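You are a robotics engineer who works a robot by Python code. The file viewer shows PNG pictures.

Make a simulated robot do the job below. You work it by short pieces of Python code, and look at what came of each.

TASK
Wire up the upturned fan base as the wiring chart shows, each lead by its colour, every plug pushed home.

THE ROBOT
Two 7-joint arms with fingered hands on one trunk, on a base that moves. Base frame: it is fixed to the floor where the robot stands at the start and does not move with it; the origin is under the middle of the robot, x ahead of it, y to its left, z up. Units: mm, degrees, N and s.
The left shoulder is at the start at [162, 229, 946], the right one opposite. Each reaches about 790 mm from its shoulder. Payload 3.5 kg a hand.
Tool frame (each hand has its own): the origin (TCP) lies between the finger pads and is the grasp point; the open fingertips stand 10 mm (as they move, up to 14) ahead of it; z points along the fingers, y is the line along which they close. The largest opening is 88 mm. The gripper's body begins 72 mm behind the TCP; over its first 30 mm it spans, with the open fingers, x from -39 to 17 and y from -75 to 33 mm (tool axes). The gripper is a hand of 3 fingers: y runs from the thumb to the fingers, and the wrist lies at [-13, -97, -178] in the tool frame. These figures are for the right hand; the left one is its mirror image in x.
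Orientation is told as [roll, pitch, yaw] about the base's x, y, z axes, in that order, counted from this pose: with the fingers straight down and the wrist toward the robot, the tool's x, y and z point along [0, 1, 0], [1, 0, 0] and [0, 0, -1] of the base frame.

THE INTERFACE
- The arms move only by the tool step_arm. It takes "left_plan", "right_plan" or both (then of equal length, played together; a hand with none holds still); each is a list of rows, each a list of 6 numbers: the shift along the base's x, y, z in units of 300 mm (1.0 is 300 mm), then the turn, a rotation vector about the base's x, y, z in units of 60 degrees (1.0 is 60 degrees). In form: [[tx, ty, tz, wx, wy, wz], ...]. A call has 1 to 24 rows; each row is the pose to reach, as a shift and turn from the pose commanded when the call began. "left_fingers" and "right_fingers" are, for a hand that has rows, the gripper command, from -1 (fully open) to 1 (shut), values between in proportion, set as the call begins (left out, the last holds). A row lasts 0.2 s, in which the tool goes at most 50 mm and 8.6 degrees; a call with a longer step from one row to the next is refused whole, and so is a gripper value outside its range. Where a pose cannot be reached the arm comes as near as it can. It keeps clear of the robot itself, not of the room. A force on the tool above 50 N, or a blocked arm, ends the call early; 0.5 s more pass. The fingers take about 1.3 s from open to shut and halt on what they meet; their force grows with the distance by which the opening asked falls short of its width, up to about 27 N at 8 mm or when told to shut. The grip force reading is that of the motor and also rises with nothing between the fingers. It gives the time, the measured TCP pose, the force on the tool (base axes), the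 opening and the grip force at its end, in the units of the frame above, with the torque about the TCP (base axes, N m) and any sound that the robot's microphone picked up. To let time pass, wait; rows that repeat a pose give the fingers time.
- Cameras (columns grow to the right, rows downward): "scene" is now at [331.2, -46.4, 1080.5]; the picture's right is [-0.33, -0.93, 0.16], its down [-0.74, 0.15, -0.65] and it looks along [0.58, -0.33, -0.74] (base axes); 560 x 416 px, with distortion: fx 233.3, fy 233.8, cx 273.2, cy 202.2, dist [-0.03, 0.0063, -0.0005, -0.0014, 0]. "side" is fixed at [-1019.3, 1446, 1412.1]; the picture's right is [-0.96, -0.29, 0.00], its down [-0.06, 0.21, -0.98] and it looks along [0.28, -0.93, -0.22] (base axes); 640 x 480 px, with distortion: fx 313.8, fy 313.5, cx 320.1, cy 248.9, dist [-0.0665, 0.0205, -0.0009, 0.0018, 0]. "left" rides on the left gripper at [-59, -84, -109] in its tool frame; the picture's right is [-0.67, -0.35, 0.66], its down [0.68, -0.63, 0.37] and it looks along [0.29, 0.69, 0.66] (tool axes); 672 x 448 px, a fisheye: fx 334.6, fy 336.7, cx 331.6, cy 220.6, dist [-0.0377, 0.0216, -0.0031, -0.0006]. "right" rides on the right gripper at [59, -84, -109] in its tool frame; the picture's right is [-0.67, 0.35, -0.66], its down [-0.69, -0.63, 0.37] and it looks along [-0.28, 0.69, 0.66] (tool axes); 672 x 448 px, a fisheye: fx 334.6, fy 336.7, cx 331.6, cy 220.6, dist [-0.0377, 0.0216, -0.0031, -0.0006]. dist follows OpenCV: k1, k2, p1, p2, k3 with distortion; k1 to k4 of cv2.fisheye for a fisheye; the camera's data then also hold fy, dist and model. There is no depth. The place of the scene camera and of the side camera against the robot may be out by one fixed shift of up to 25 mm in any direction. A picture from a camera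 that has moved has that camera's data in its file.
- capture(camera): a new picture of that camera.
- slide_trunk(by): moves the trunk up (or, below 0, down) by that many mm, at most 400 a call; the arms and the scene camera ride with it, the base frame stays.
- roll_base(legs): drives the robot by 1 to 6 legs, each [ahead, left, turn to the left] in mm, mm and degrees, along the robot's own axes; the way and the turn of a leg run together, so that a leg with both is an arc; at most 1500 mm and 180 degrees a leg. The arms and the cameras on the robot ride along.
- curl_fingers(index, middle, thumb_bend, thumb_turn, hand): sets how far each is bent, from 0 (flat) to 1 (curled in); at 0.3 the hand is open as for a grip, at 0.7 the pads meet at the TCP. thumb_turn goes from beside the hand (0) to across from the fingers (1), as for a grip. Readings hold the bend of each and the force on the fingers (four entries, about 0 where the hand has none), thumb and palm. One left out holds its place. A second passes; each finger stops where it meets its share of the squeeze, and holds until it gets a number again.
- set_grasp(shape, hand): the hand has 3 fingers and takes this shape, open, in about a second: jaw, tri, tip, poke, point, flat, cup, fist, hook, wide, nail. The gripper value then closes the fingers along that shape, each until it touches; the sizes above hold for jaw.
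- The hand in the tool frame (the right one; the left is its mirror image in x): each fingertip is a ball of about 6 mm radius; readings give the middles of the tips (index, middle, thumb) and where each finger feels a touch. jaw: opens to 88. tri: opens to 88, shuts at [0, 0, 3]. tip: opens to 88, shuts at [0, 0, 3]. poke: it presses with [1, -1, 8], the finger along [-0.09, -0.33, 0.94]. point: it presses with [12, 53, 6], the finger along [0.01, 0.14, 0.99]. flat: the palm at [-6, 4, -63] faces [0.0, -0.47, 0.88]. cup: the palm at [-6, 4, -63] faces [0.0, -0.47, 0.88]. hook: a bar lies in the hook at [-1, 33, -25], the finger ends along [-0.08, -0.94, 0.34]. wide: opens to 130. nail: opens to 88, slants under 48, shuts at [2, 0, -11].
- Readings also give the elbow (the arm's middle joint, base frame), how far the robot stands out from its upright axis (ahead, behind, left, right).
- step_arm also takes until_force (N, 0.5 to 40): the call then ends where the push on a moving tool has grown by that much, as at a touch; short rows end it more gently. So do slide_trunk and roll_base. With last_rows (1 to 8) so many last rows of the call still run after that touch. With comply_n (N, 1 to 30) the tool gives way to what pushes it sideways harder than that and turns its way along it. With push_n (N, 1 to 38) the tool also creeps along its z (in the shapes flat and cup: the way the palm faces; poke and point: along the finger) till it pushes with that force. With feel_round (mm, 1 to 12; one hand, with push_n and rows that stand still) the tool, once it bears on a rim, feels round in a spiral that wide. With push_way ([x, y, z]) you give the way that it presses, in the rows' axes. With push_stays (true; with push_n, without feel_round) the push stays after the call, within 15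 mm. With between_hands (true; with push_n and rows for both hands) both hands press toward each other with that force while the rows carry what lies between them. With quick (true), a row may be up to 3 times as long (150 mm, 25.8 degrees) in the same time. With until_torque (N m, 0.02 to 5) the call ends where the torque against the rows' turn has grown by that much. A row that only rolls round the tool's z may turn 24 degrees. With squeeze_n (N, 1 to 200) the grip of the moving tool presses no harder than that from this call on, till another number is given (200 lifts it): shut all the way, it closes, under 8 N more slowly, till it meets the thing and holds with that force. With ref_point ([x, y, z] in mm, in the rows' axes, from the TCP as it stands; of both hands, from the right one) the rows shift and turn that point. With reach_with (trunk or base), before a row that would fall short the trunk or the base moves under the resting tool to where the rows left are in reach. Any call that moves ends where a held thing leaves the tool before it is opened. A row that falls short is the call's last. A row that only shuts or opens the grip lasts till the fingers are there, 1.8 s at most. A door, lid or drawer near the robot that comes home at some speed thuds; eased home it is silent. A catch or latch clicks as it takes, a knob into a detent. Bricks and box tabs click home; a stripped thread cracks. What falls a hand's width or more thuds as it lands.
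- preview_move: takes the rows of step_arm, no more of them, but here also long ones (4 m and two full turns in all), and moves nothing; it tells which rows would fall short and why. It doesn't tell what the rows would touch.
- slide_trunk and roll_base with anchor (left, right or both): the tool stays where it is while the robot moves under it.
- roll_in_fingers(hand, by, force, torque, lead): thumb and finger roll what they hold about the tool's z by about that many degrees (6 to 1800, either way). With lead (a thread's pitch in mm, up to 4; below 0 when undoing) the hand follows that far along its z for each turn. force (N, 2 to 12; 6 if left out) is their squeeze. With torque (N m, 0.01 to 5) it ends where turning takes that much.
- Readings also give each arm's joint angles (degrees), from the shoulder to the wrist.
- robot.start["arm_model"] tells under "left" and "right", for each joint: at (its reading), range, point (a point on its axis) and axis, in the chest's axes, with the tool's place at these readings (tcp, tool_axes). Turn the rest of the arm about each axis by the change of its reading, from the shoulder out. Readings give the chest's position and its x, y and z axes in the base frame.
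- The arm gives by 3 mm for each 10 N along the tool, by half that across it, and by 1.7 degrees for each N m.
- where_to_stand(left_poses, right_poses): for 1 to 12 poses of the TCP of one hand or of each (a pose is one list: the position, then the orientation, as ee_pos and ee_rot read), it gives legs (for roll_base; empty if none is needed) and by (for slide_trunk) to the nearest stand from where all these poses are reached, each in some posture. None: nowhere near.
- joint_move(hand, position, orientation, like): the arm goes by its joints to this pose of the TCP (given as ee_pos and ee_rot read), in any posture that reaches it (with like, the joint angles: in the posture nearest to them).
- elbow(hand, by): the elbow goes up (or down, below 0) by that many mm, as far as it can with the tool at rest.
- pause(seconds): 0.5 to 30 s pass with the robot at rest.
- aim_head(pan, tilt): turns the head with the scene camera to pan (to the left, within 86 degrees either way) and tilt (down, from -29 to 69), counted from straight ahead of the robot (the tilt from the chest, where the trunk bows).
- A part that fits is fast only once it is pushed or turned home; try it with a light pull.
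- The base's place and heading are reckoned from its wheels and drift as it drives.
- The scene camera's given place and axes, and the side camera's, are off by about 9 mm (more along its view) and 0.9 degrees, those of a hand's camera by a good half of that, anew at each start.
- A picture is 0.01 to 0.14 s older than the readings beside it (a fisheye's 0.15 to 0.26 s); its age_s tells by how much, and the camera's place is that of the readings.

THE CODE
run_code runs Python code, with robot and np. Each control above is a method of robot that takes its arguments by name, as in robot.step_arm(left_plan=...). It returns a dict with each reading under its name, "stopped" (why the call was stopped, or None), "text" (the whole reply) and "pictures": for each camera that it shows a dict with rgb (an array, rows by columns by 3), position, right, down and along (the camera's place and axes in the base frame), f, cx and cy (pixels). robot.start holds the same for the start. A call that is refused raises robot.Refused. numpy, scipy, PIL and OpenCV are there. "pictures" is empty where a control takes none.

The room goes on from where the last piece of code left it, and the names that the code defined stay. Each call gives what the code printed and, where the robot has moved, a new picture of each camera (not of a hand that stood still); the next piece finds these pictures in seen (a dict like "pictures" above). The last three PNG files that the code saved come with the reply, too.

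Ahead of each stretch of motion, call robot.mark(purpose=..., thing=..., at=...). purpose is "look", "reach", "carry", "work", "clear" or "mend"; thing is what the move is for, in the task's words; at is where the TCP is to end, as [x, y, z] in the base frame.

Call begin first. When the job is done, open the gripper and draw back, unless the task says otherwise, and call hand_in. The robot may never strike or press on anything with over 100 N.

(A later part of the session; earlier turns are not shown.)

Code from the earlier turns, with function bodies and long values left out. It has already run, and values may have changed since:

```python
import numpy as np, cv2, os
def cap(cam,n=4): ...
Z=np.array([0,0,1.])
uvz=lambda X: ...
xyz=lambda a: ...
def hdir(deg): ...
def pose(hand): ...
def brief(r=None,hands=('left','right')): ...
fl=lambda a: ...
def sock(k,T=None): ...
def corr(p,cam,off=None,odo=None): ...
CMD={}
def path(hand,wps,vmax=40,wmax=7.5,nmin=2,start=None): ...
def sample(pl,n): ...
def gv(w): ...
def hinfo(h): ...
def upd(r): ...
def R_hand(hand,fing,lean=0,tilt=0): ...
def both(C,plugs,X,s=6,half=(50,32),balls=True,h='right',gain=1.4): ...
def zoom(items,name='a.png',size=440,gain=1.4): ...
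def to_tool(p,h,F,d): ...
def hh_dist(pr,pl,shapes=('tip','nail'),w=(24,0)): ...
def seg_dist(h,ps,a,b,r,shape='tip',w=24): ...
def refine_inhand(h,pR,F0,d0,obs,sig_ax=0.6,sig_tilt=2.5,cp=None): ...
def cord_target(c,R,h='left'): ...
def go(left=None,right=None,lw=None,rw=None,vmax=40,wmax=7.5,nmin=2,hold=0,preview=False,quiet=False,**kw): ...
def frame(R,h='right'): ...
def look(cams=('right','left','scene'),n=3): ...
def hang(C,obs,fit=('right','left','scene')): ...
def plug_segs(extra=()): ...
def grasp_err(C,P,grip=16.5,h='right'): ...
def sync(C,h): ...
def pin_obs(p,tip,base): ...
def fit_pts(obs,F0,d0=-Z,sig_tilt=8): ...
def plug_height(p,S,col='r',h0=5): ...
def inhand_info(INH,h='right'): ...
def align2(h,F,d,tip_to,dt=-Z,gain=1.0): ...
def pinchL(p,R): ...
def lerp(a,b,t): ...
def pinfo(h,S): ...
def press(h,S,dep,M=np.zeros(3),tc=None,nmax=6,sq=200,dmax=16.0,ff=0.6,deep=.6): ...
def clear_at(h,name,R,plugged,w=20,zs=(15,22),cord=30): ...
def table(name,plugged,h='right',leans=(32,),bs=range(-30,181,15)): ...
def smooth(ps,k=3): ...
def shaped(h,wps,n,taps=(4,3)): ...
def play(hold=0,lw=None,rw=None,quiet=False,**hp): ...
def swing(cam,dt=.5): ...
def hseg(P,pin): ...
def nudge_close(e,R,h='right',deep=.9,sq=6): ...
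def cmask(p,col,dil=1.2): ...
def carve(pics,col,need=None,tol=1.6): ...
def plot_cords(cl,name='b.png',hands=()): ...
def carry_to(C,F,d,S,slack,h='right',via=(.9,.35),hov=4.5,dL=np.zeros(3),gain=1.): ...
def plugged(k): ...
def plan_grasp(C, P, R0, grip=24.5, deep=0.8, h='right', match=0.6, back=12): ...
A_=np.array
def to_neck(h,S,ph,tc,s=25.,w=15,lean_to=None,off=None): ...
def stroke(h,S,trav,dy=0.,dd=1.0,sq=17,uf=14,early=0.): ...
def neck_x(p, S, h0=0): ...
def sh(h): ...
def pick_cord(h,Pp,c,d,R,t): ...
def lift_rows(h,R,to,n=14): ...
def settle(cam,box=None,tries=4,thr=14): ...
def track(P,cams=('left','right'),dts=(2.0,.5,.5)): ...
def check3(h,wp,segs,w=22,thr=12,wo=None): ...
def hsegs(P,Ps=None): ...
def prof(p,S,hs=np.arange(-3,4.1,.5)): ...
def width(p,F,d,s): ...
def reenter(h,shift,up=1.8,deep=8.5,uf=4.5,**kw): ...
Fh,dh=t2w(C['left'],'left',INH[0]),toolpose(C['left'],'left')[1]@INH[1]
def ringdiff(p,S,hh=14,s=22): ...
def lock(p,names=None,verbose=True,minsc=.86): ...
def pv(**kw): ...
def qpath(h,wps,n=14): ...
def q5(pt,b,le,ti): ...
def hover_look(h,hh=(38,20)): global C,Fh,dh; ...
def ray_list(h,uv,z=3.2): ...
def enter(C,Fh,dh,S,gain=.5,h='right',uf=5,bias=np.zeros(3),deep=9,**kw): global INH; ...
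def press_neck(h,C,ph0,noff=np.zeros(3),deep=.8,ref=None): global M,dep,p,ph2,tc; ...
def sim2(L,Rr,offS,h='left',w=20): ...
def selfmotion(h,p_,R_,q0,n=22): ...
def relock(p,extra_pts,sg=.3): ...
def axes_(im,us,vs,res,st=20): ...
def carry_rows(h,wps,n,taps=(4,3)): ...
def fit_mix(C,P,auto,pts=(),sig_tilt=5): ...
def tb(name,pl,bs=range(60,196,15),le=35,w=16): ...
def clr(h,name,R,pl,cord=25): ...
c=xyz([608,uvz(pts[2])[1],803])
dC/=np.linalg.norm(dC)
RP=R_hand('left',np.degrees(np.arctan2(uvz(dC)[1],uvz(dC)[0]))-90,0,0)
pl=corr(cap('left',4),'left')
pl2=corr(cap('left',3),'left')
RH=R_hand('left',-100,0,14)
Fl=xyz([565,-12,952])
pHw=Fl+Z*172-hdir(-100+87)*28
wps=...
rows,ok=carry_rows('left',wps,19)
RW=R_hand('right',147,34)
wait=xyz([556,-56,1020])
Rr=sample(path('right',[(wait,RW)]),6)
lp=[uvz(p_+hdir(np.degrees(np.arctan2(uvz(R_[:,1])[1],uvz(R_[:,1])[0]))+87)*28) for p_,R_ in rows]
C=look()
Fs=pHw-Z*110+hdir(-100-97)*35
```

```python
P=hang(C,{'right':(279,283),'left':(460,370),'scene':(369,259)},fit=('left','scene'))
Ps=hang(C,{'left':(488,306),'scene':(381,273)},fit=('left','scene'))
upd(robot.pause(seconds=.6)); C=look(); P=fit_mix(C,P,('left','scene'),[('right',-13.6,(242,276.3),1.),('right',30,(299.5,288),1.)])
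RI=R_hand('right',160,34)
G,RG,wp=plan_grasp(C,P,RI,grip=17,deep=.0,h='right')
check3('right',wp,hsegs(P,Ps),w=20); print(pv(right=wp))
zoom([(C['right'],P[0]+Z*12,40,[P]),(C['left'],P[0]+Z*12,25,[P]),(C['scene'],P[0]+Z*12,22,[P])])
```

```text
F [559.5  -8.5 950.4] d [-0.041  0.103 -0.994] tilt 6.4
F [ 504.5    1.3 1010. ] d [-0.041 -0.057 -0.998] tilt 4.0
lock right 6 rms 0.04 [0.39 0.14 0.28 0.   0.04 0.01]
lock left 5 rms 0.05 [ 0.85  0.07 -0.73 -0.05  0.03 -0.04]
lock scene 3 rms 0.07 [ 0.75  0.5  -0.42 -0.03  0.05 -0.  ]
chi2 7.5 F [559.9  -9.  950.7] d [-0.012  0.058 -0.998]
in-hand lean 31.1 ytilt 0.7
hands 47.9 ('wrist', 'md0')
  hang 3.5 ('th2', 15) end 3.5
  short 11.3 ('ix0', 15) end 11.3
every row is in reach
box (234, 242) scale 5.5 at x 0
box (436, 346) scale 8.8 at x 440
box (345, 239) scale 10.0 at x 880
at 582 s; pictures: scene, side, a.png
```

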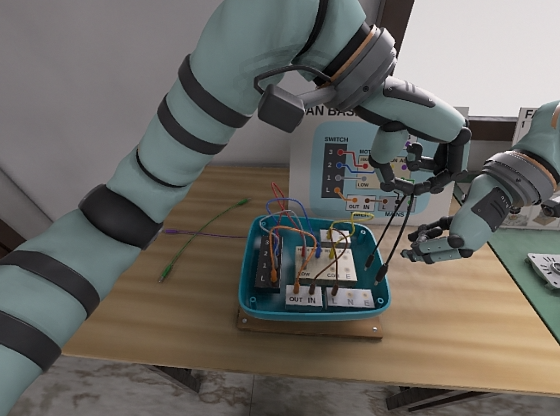

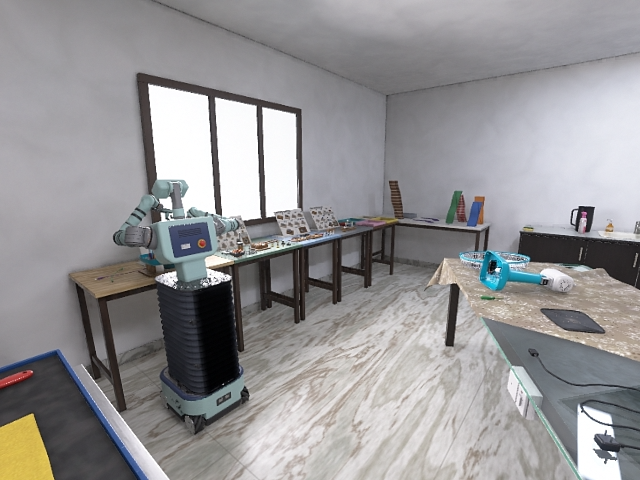

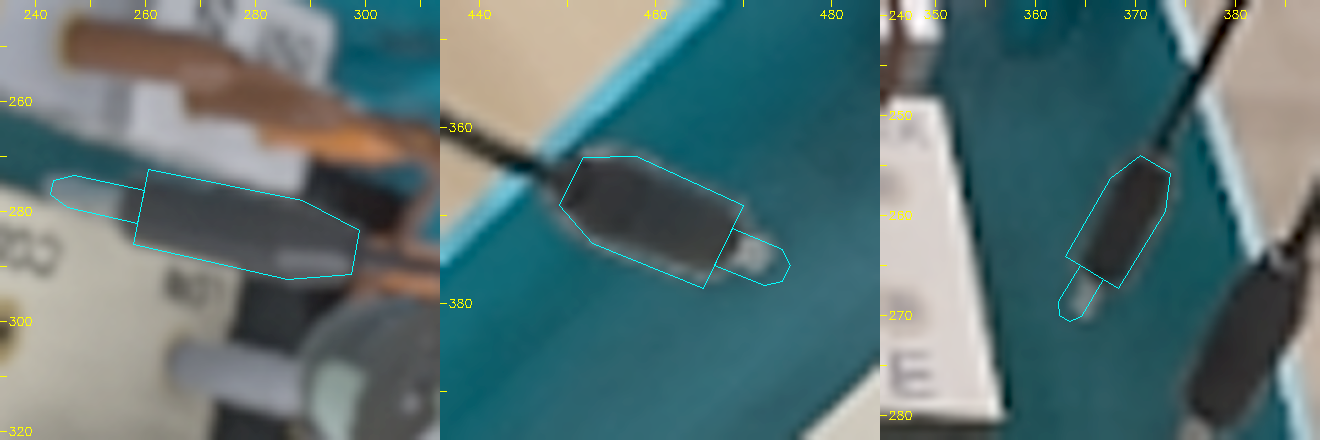

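```python
P=fit_pts([(C['right'],-13.6,(242,276.3),.8),(C['right'],30,(299.5,288.3),.8),(C['right'],8,(269,281.7),.5,True),(C['left'],-13.6,(472.2,374.7),.6),(C['left'],14,(459,369.2),.5),(C['scene'],-13.6,(364.2,269.9),.5),(C['scene'],14,(369.2,260.2),.4)],*P)
G,RG,wp=plan_grasp(C,P,RI,grip=17,deep=.0,h='right')
t_=pv(right=wp); print(t_); assert 'every row' in t_
robot.mark(purpose='reach',thing='first plug of the black lead',at=fl(wp[-1][0]))
r=go(right=wp,vmax=18,hold=3)
C=look()
e=grasp_err(C,P,17,'right')
both(C,[P],P[0]+Z*12,h='right',gain=1.7)
```

```text
chi2 2.7 F [560.2 -10.7 951.6] d [-0.003  0.003 -1.   ]
in-hand lean 33.9 ytilt 0.1
every row is in reach
right uvz [560.8 -13.1 969.3] rot [-33.7, 0.0, 136.9] F [-0.   0.1 -0.3] w 19.7 gf 0.2 q [  63.   61.  -36.  109.  158. -104.  -78.] el [ 434. -335. 1048.]
lock right 6 rms 0.04 [ 1.43 -0.74  0.69  0.03  0.04 -0.01]
lock left 5 rms 0.06 [ 1.32  0.12 -0.72 -0.06  0.04 -0.05]
lock scene 3 rms 0.09 [ 0.83  0.53 -0.12 -0.04  0.05 -0.  ]
err lean -0.3 fingers -0.6 up 0.1 tips [-0.1  0.1  3.8]
at 584 s; pictures: scene, right, side, a.png
```

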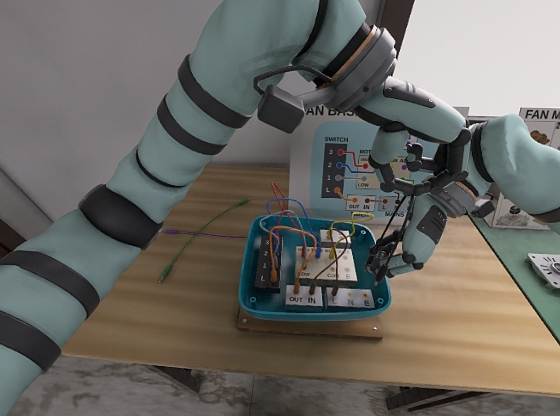

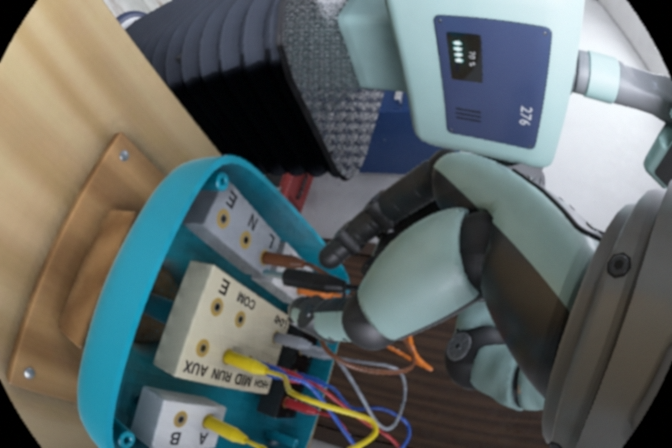

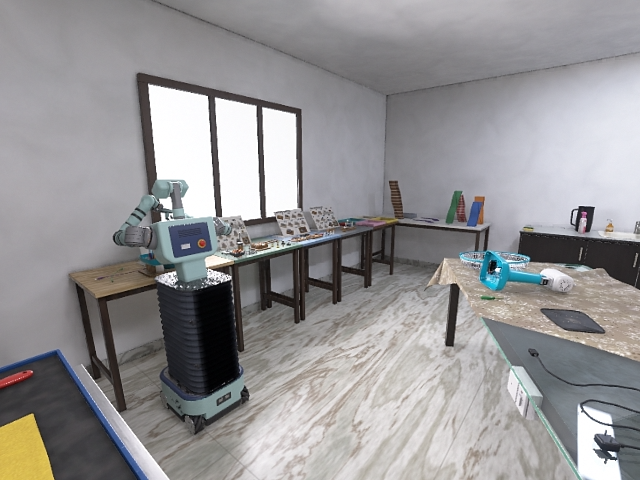

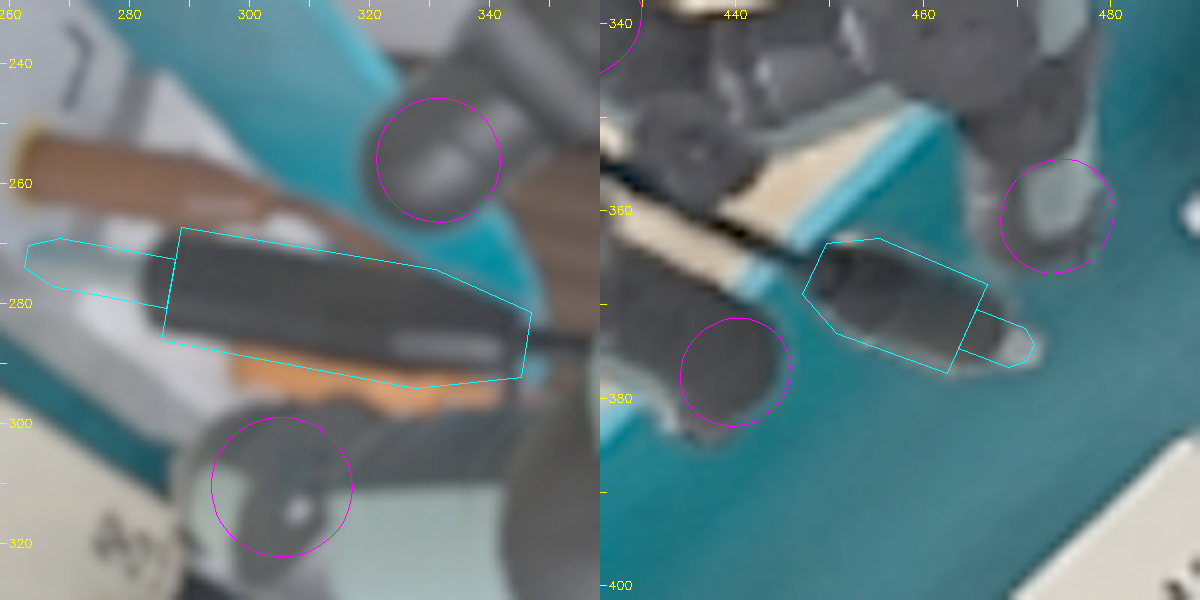

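```python
hl,y=frame(RG,'right'); P2=(P[0]+hl*.4,P[1])
r=upd(robot.step_arm(right_plan=[[0]*6]*4,right_fingers=1,squeeze_n=6)); hinfo('right')
C=look()
both(C,[P2],P2[0]+Z*8,h='right',gain=1.7)
```

```text
{'grip_width': 0.3, 'grip_force': 2.7, 'finger forces': [4.9, 0.0, 0.0, 0.0, 4.5, 0.0], 'fingertips': [[1.1, 5.8, 4.1], [-7.0, -3.5, -46.2], [0.6, -9.8, 3.1]], 'touch': [[0.4, 3.6, 4.8], None, [-0.4, -6.1, 3.1]]}
lock right 6 rms 0.04 [ 1.41 -0.55  0.9   0.01  0.04 -0.  ]
lock left 5 rms 0.07 [ 0.92  0.17 -0.63 -0.05  0.03 -0.03]
lock scene 4 rms 0.16 [ 1.29  0.68  0.86 -0.03  0.07  0.01]
at 585 s; pictures: scene, right, side, a.png
```

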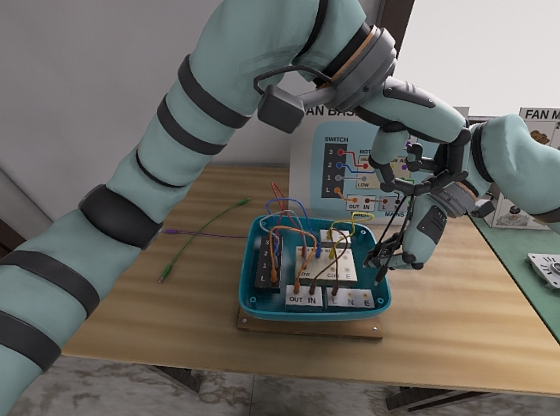

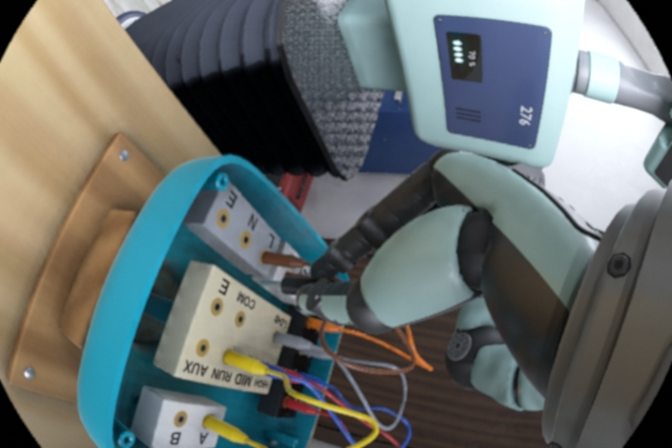

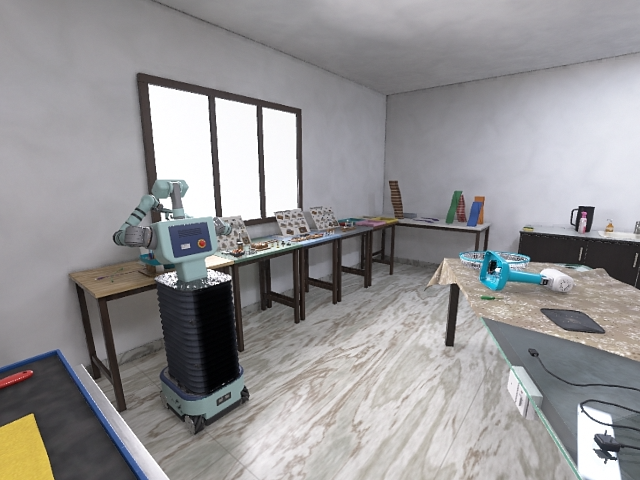

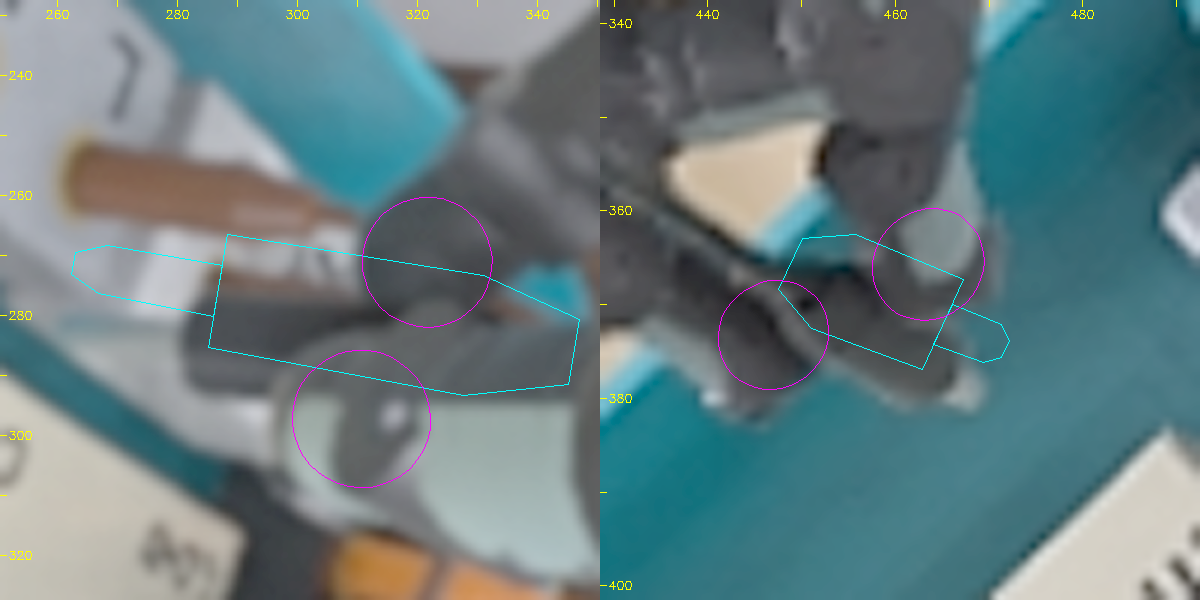

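```python
upd(robot.pause(seconds=.5)); hinfo('right')
C=look()
both(C,[P2],P2[0]+Z*8,h='right',gain=1.7)
```

```text
{'grip_width': 0.3, 'grip_force': 3.2, 'finger forces': [4.8, 0.0, 0.0, 0.0, 4.6, 0.0], 'fingertips': [[1.1, 5.8, 4.1], [-7.0, -3.5, -46.2], [0.6, -9.8, 3.1]], 'touch': [[-0.2, 2.4, 5.3], None, [-0.5, -6.2, 3.7]]}
lock right 6 rms 0.04 [ 1.43 -0.55  0.84  0.01  0.04 -0.01]
lock left 5 rms 0.07 [ 0.94  0.17 -0.62 -0.05  0.03 -0.03]
lock scene 4 rms 0.15 [ 1.56  0.9   1.65 -0.03  0.07  0.03]
at 586 s; pictures: scene, side, a.png
```

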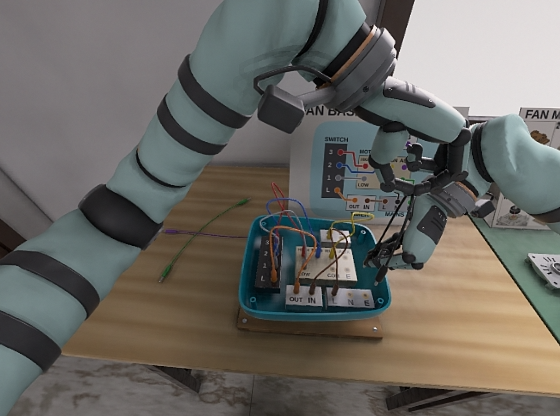

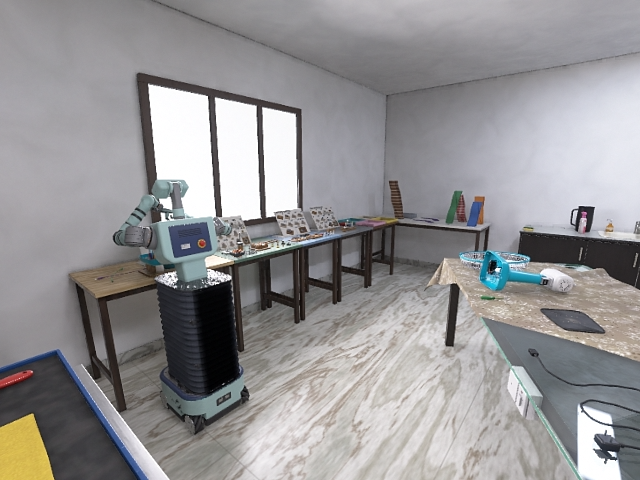

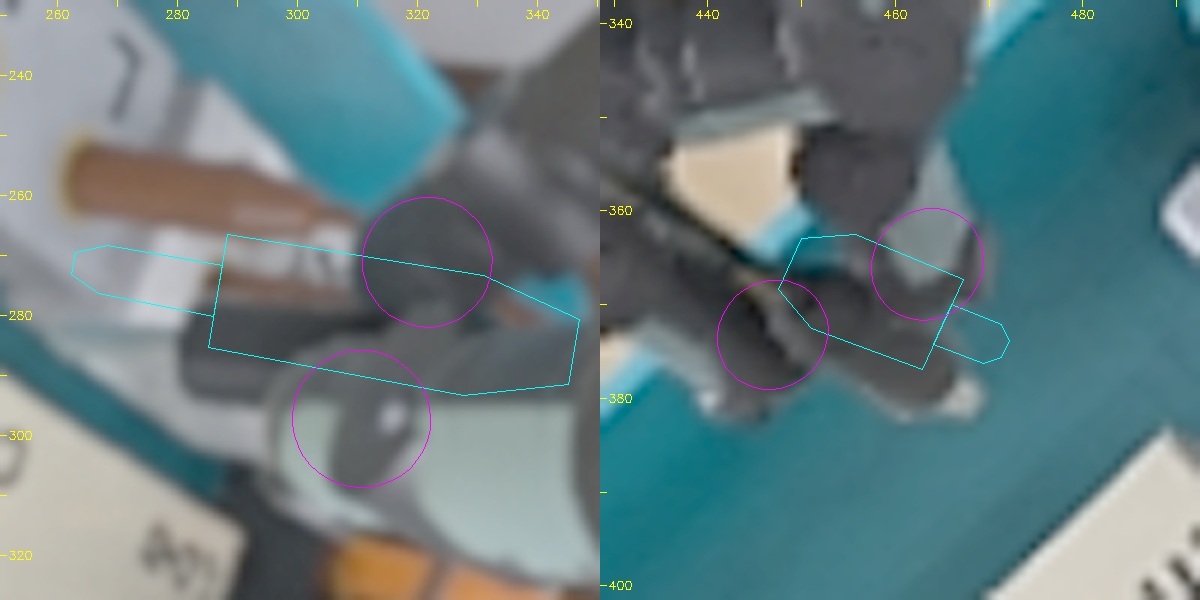

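```python
robot.mark(purpose='mend',thing='first plug of the black lead',at=fl(pose('right')[0]))
dv=-hl*.9-y*.8
r=upd(robot.step_arm(right_plan=[fl(np.r_[dv*k/300,0,0,0]) for k in (0,.5,1,1,1,1,1,1)],right_fingers=gv(17),squeeze_n=6)); CMD['right']=(CMD['right'][0]+dv,CMD['right'][1]); brief(r,['right'])
C=look()
e=grasp_err(C,P2,17,'right')
both(C,[P2],P2[0]+Z*12,h='right',gain=1.7)
```

```text
right uvz [562.4 -13.  970.2] rot [-33.7, 0.0, 136.9] F [ 0.5 -0.3  0.1] w 17.1 gf 0.0 q [  63.   61.  -37.  109.  158. -104.  -78.] el [ 438. -334. 1047.]
lock right 6 rms 0.03 [ 1.78 -0.75  0.46  0.04  0.03 -0.03]
lock left 5 rms 0.07 [ 0.93  0.16 -0.64 -0.05  0.03 -0.03]
lock scene 3 rms 0.10 [ 0.88  0.5  -0.01 -0.03  0.06 -0.  ]
err lean 1.5 fingers 0.3 up -0.2 tips [ 0.6 -0.2  3. ]
at 589 s; pictures: scene, right, side, a.png
```

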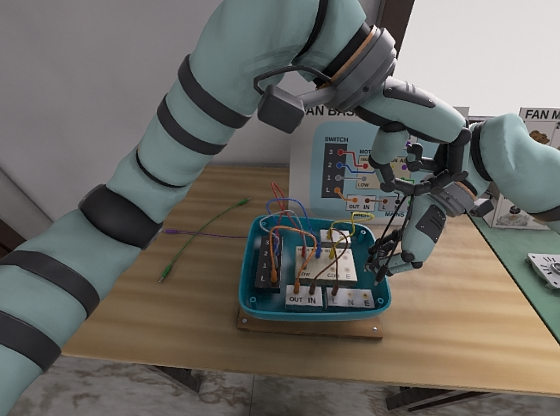

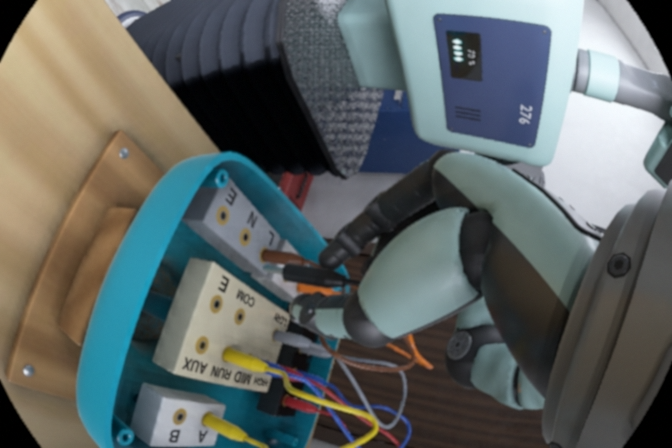

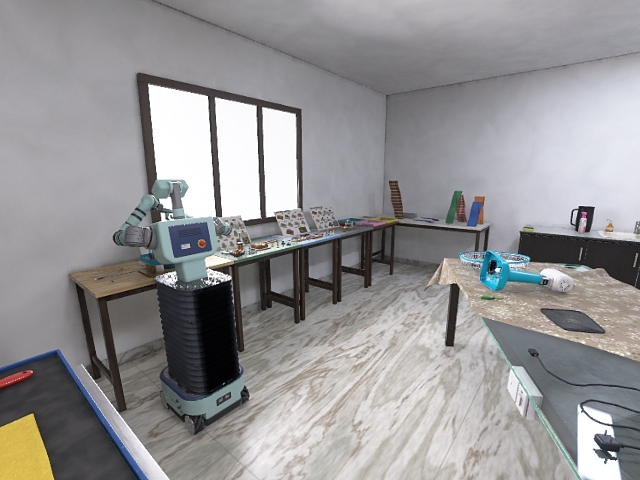

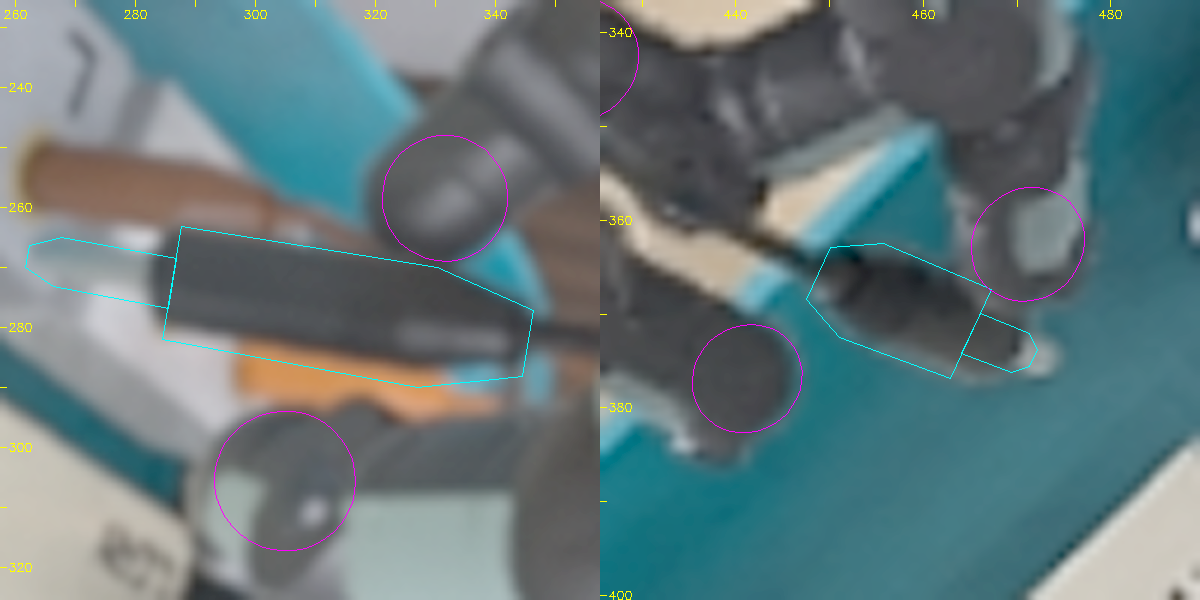

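```python
P3=fit_pts([(C['right'],3,(291,271.6),.4,True),(C['right'],20,(324,277.2),.4,True),(C['right'],30,(344.5,280.5),.8),(C['left'],-13.6,(473.6,374.8),.6),(C['left'],14,(460,369.3),.6)],*P2,sig_tilt=3)
e=grasp_err(C,P3,17,'right')
upd(robot.pause(seconds=.5)); C=look(('right','left'))
both(C,[P3],P3[0]+Z*12,h='right',gain=1.7)
```

```text
chi2 0.2 F [558.9 -10.1 950.5] d [-0.003  0.007 -1.   ]
err lean 1.0 fingers 1.8 up -1.3 tips [ 0.6 -0.2  3. ]
lock right 6 rms 0.02 [ 1.75 -0.78  0.48  0.04  0.02 -0.03]
lock left 5 rms 0.07 [ 0.93  0.17 -0.61 -0.05  0.03 -0.03]
at 589 s; pictures: scene, side, a.png
```

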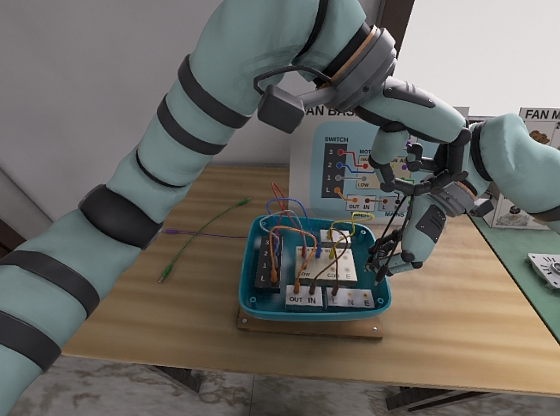

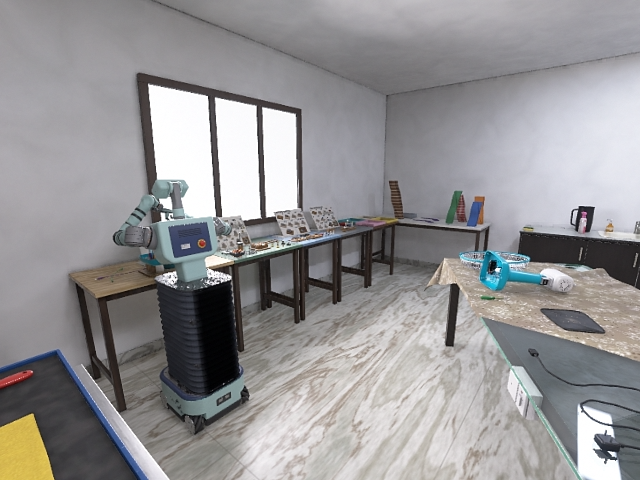

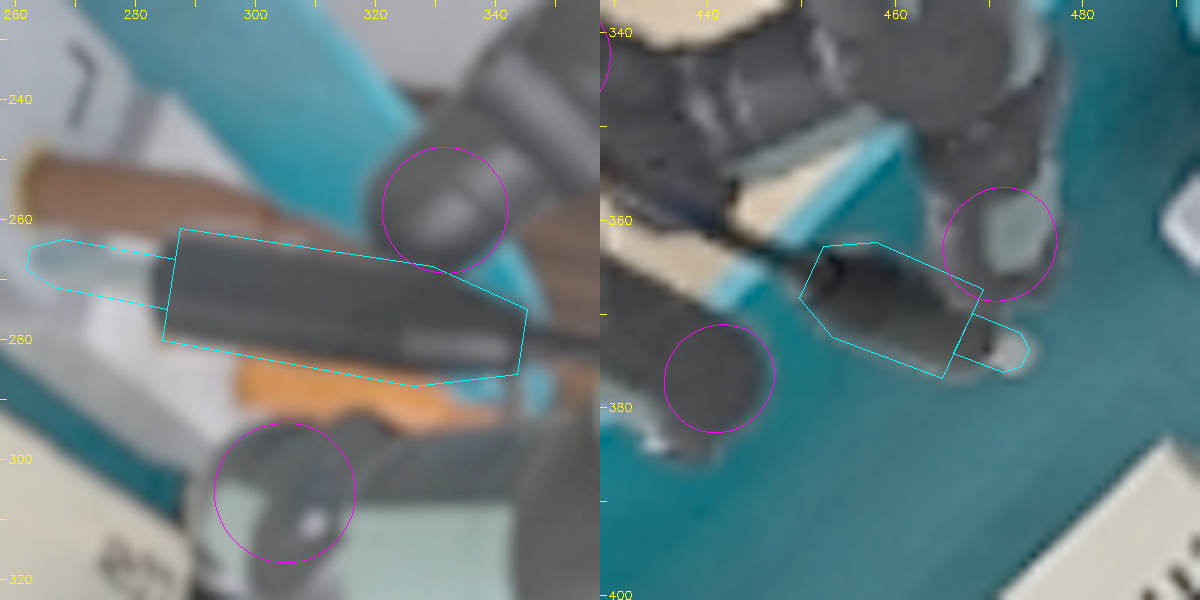

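```python
P2=P3
r=upd(robot.step_arm(right_plan=[[0]*6]*5,right_fingers=1,squeeze_n=6)); hinfo('right')
C=look()
both(C,[P2],P2[0]+Z*8,h='right',gain=1.7)
```

```text
{'grip_width': 4.8, 'grip_force': 6.6, 'finger forces': [6.1, 0.1, 0.1, 0.0, 6.2, 0.0], 'fingertips': [[1.4, 8.2, 3.9], [-6.5, -3.4, -47.2], [0.5, -9.2, 1.8]], 'touch': [[1.6, 3.7, 3.1], None, [0.1, -5.1, 3.7]]}
lock right 6 rms 0.03 [ 1.73 -0.76  0.48  0.03  0.03 -0.03]
lock left 5 rms 0.07 [ 0.94  0.18 -0.61 -0.05  0.03 -0.03]
lock scene 4 rms 0.17 [ 1.28  0.67  0.8  -0.03  0.07  0.02]
at 591 s; pictures: scene, right, side, a.png
```

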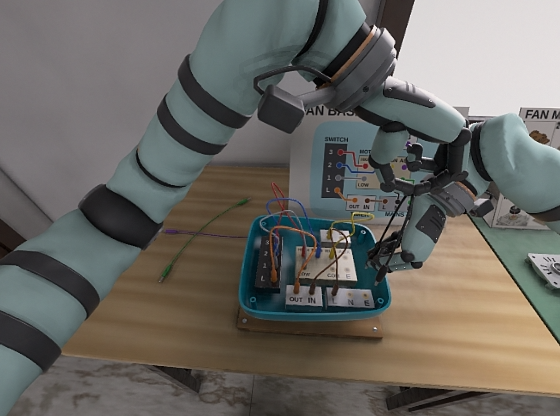

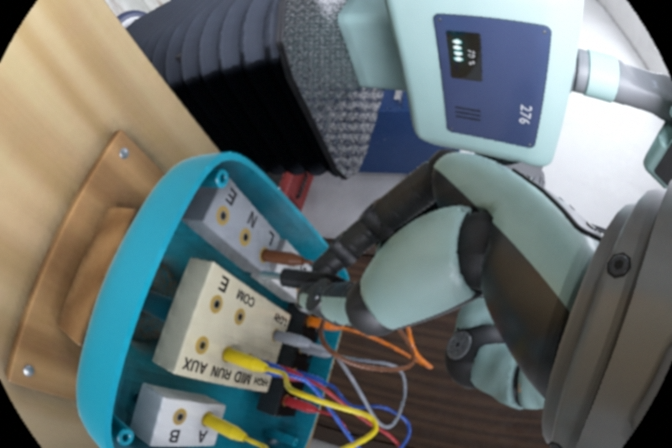

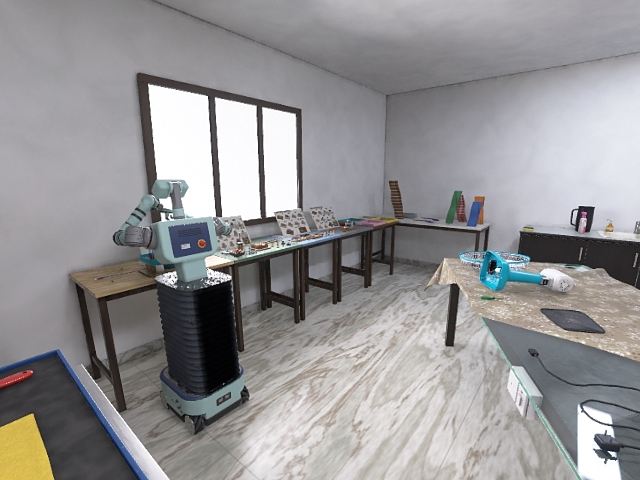

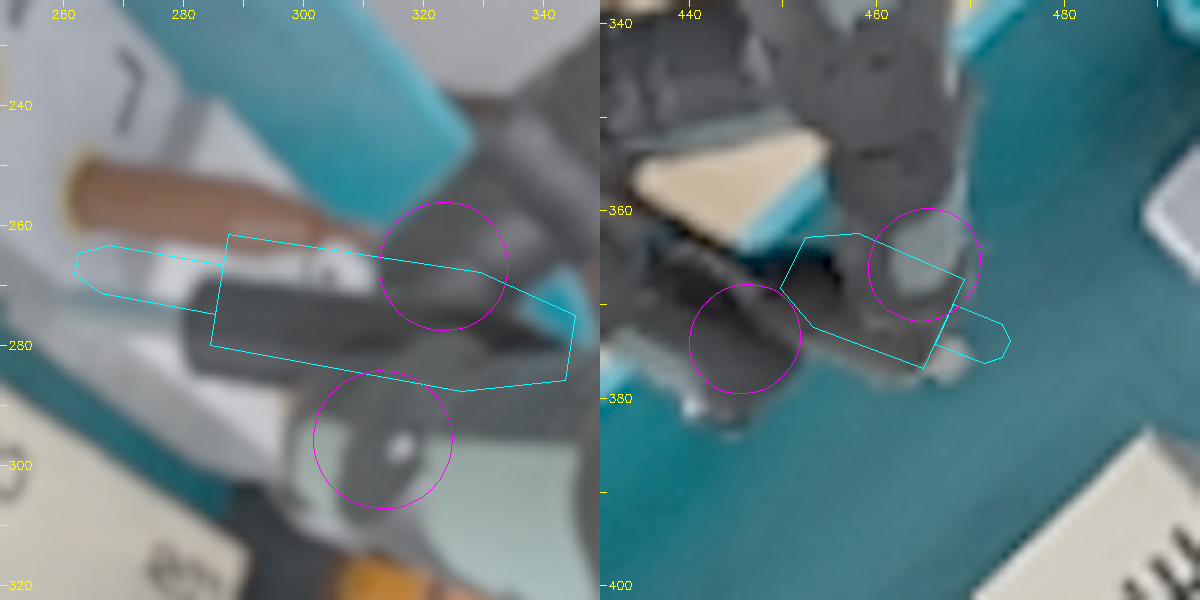

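```python
S_=sock('COM')
obs=pin_obs(C['right'],(258.5,274.3),(277,276.1))+[(C['right'],2,A_([287,277.6]),.4,True),(C['left'],-13.6,A_([468.7,376.5]),.6),(C['left'],10,A_([458.3,371.6]),.7,True)]
F,d=refine_inhand('right',C['right'],*P2,obs,sig_tilt=4,sig_ax=1.0)
INH=to_tool(C['right'],'right',F,d); print(INH)
wpI,_=carry_to(C,F,d,S_,slack=30,h='right',gain=.7,hov=4.)
pt,Rt=wpI[-1]; p0=CMD['right'][0]; pH,RHc=CMD['left']
wpI=[(pt+xyz([-6,-36,12]),Rt),(pt+xyz([-2,-14,4]),Rt),(pt,Rt)]
for hp,bh in (([545,-2,1051],-100),([545,6,1052],-90),([540,12,1053],-90),([540,16,1053],-80)):
    Rh=R_hand('left',bh,0,16); ph_=xyz(hp); Fs=ph_+Rh@(RHc.T@(Ps[0]-pH))
    print(hp,bh,'strand %.0f'%np.linalg.norm(ph_+Z*11-S_-Z*30),'short',uvz(Fs).round(),[(float(hh_dist((pt+Z*z,Rt),(ph_,Rh),('tip','nail'),(9,0))[0]),float(seg_dist('right',(pt+Z*z,Rt),Fs-Z*14,Fs+Z*80,4.5,'tip',9)[0])) for z in (0,-18)])
zoom([(C['right'],F+Z*4,50,[(F,d)]),(C['left'],F+Z*10,25,[(F,d)])],size=600,gain=1.7)
```

```text
chi2 2.8 tip [563.55 -11.86 936.83] sd [0.23 0.46 0.36] d [ 0.069 -0.029 -0.997] tilt 4.3 grip at 18.0
(array([11.04178569, -2.01247959, 17.62943135]), array([ 0.55700232, -0.07232912,  0.82735537]))
move [ 18.9  44.9 -31.1] strand now 156 seated 145
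 hands (np.float64(34.9), 'wrist', 'md0') [('RUN', 10.9, 'th2')]
 hands (np.float64(44.4), 'wrist', 'md0') [('RUN', 7.5, 'th1'), ('L', 3.7, 'ix0')]
[545, -2, 1051] -100 strand 140 short [511.   1. 937.] [(21.5, 17.8), (30.2, 17.8)]
[545, 6, 1052] -90 strand 139 short [511.   3. 938.] [(20.5, 17.6), (29.4, 17.6)]
[540, 12, 1053] -90 strand 140 short [506.   9. 939.] [(27.2, 22.4), (35.7, 22.4)]
[540, 16, 1053] -80 strand 140 short [507.   7. 939.] [(26.2, 21.4), (34.8, 21.4)]
box (240, 228) scale 6.0 at x 0
box (433, 347) scale 12.0 at x 600
at 591 s; pictures: a.png
```

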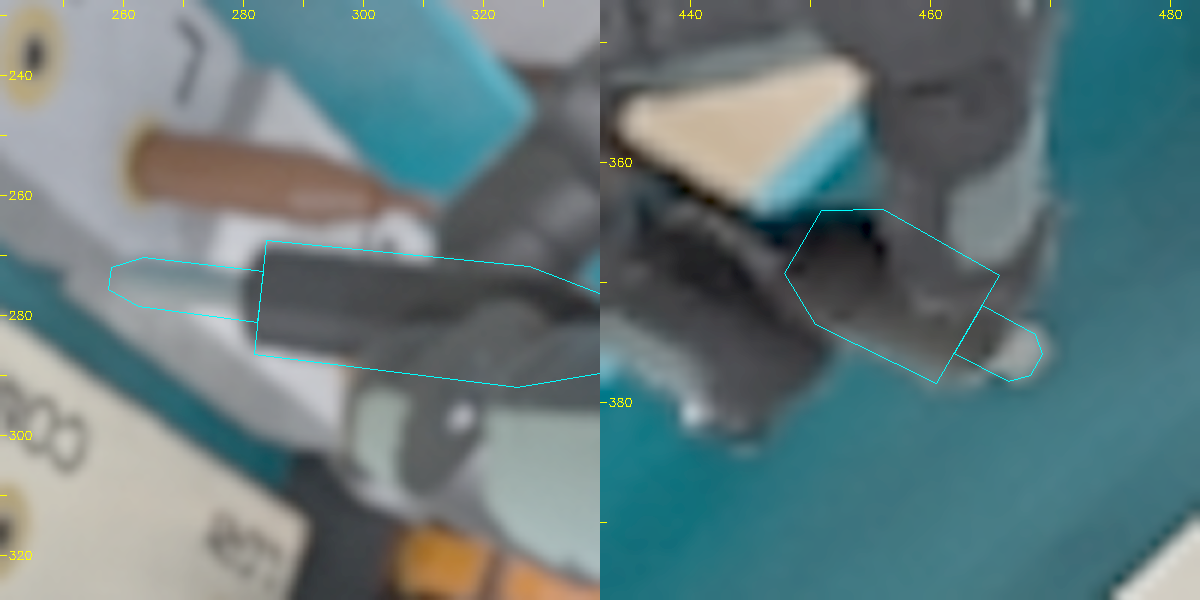

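```python
Rh=R_hand('left',-92,0,16); wpH=[(xyz([539,-2,1085]),lerp((pH,RHc),(pH,Rh),.5)[1]),(xyz([541,10,1055]),Rh)]
check3('right',wpI,plug_segs(),w=9,wo=wpH)
t_=pv(right=wpI,left=wpH); print(t_); assert 'every row' in t_
robot.mark(purpose='carry',thing='first plug of the black lead to COM',at=fl(wpI[-1][0]))
r=go(right=wpI,left=wpH,vmax=10,hold=4); hinfo('right')
hover_look('right')
```

```text
hands 27.1 ('wrist', 'md0')
  RUN 10.9 ('th2', 15) end 10.9
every row is in reach
left uvz [ 540.7   10.8 1053.2] rot [0.1, -15.7, -115.6] F [-1.  -0.5 -0.4] w 0.0 gf 5.3 q [  74.   16.  -27.  109.  109. -103.   26.] el [507. 349. 997.]
right uvz [579.8  33.3 939.8] rot [-33.6, -2.7, 137.0] F [-0.7 -0.4 -0.4] w 4.8 gf 6.4 q [  65.   51.  -41.  101.  153. -103.  -78.] el [ 466. -297. 1019.]
{'grip_width': 4.8, 'grip_force': 6.4, 'finger forces': [6.3, 0.1, 0.1, 0.1, 6.2, 0.1], 'fingertips': [[1.4, 8.2, 3.9], [-7.3, -1.8, -49.5], [0.5, -9.2, 1.8]], 'touch': [[1.5, 4.4, 3.3], None, [0.2, -4.5, 3.5]]}
lock right 6 rms 0.11 [ 1.01 -2.26  0.55  0.08 -0.    0.06]
lock left 3 rms 0.06 [ 1.41 -0.25 -0.63 -0.04  0.07 -0.02]
lock scene 1 rms 0.01 [ 1.04  0.89  0.8  -0.04  0.06  0.03]
tip [ 0.  -0.   4.6] hole px {'right': array([250.2, 272.6]), 'left': array([453.4, 409.5]), 'scene': array([332.6, 268.4])}
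box (241, 238) scale 6.84 at x 0
box (427, 387) scale 13.0 at x 520
box (319, 251) scale 18.57 at x 1040
at 594 s; pictures: scene, right, left, side, a.png
```

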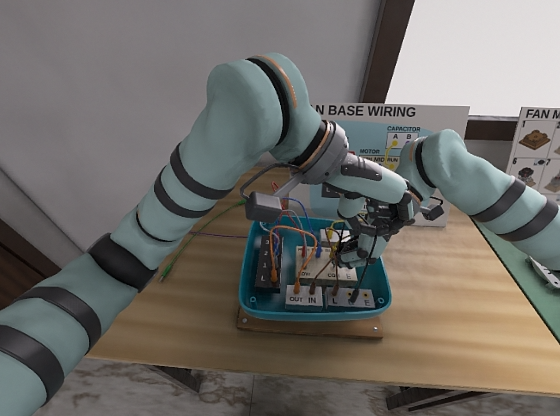

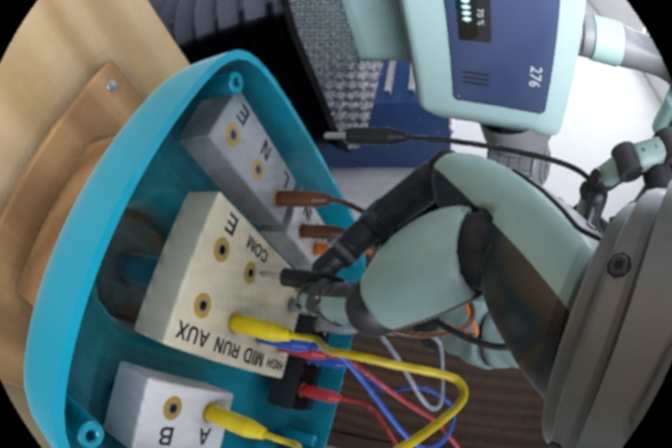

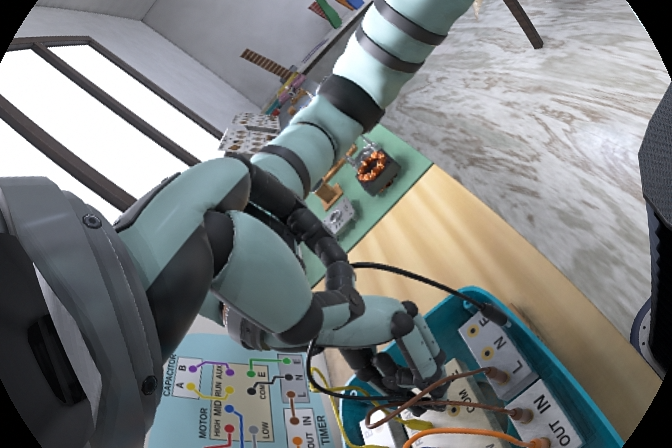

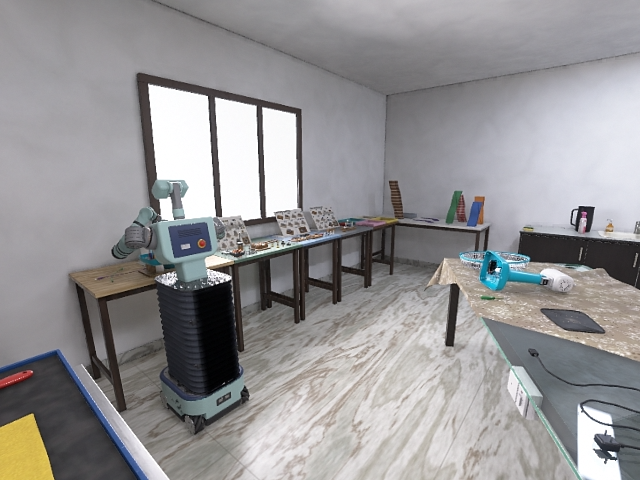

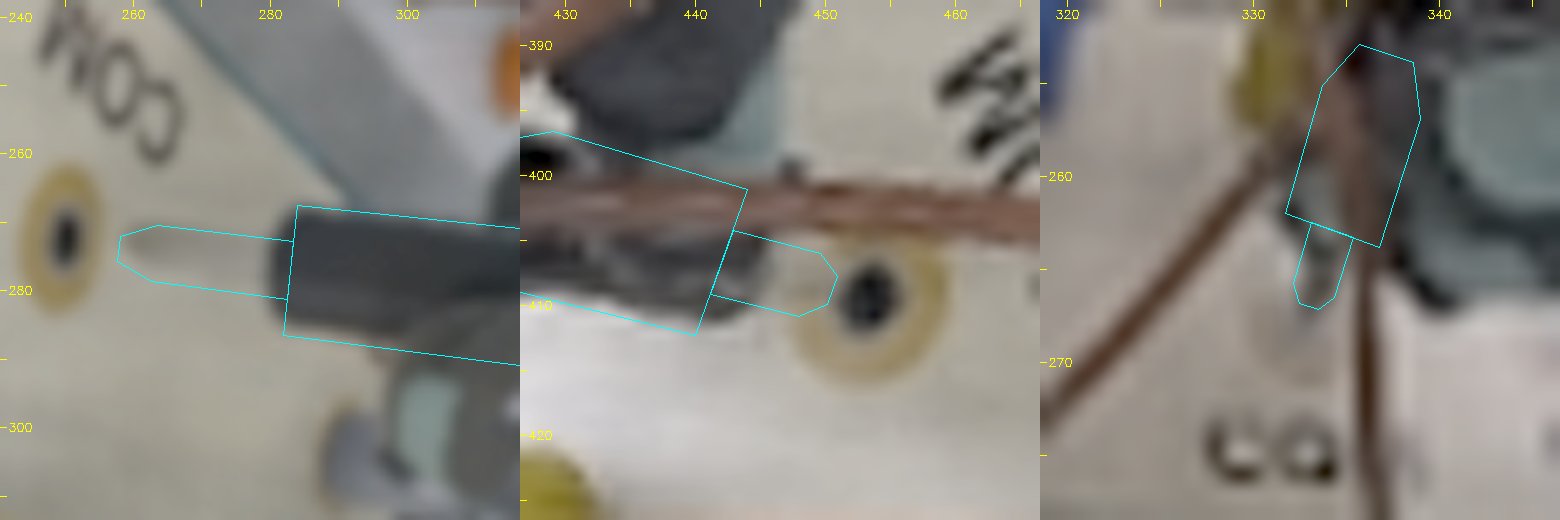

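```python
ringdiff(C['left'],S_,hh=11,s=22); ray_list('right',(258.5,274.1),z=4.6)
```

```text
-3 [ 0.7 -1.7  6.2] [448.1 407.3] [334.1 266.3]
-2 [ 0.4 -0.9  5.7] [449.1 408. ] [333.6 266.5]
-1 [ 0.2 -0.1  5.1] [450.  408.7] [333.1 266.8]
0 [-0.1  0.7  4.6] [451.  409.4] [332.6 267.1]
1 [-0.4  1.5  4.1] [452.  410.2] [332.1 267.3]
2 [-0.6  2.2  3.5] [453.  410.9] [331.6 267.6]
at 594 s; pictures: a.png
```

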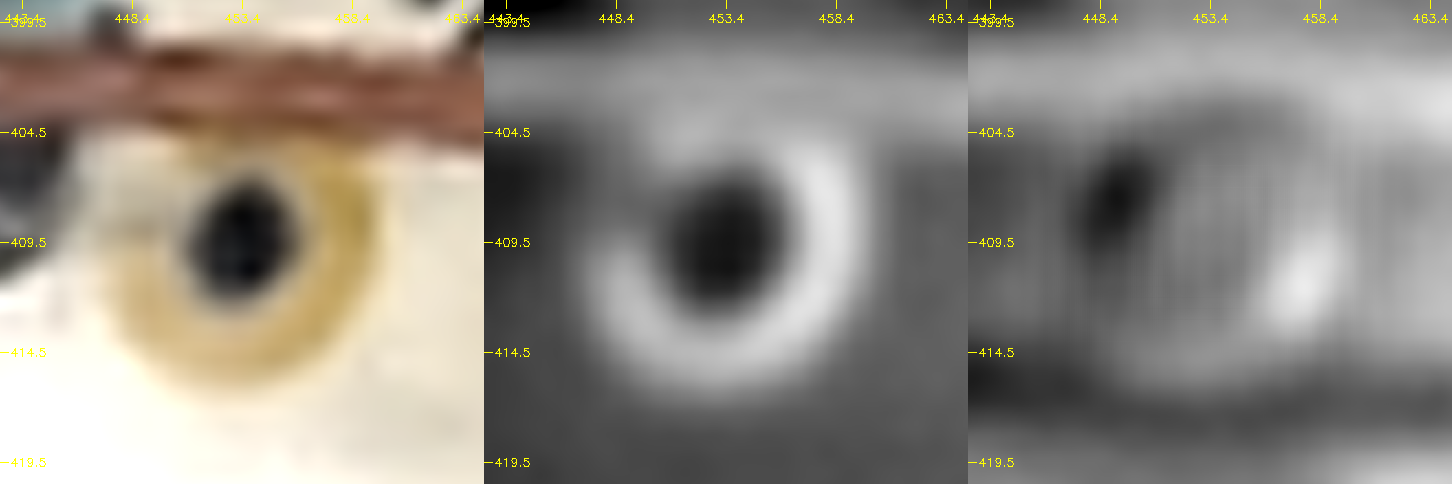

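```python
obs=pin_obs(C['right'],(258.5,274.1),(277,276.3))+[(C['right'],2,A_([287,277.3]),.4,True),(C['left'],-11.5,A_([449,407.6]),.35,True),(C['left'],-13.6,A_([450.2,408.1]),.8)]
F,d=refine_inhand('right',C['right'],Fh,dh,obs,sig_tilt=2.5,sig_ax=.8)
print(uvz(F+14*d-S_)); assert np.linalg.norm((F+14*d-S_)[:2])<2
robot.mark(purpose='work',thing='black lead plug into COM',at=fl(S_+Z*25))
p,dep,M,ph,tc=enter(C,F,d,S_,h='right',gain=.4,uf=4.5,deep=8.8)
zoom([(p,S_+Z*12,45,[(S_+Z*(14-dep),-Z)])],size=600)
```

```text
chi2 3.1 tip [580.93  33.07 906.61] sd [0.25 0.39 0.33] d [ 0.025 -0.034 -0.999] tilt 2.4 grip at 17.6
[ 0.17763619 -0.72035766  4.99624833]
right uvz [580.7  31.2 927.8] rot [-34.4, -3.7, 137.0] F [ 0.2 -0.5  1.3] w 4.9 gf 6.2 q [  63.   50.  -40.  101.  152. -103.  -80.] el [ 464. -296. 1012.]
{'grip_width': 4.9, 'grip_force': 6.2, 'finger forces': [6.4, 0.0, 0.1, 0.1, 6.4, 0.1], 'fingertips': [[1.4, 8.2, 3.9], [-7.3, -1.8, -49.5], [-1.0, -8.3, 1.8]], 'touch': [[0.2, 3.7, 2.8], None, [0.2, -4.6, 2.8]]}
   depth 7.9 ph 6.7 TC deep 0.3 y 1.3 | tips deep 0.2 y 1.3 z 24.1 dz 2.0 | F deep -0.4 y -0.3 | M deep -10 y -26
box (249, 235) scale 6.67 at x 0
at 596 s; pictures: scene, right, side, a.png
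```

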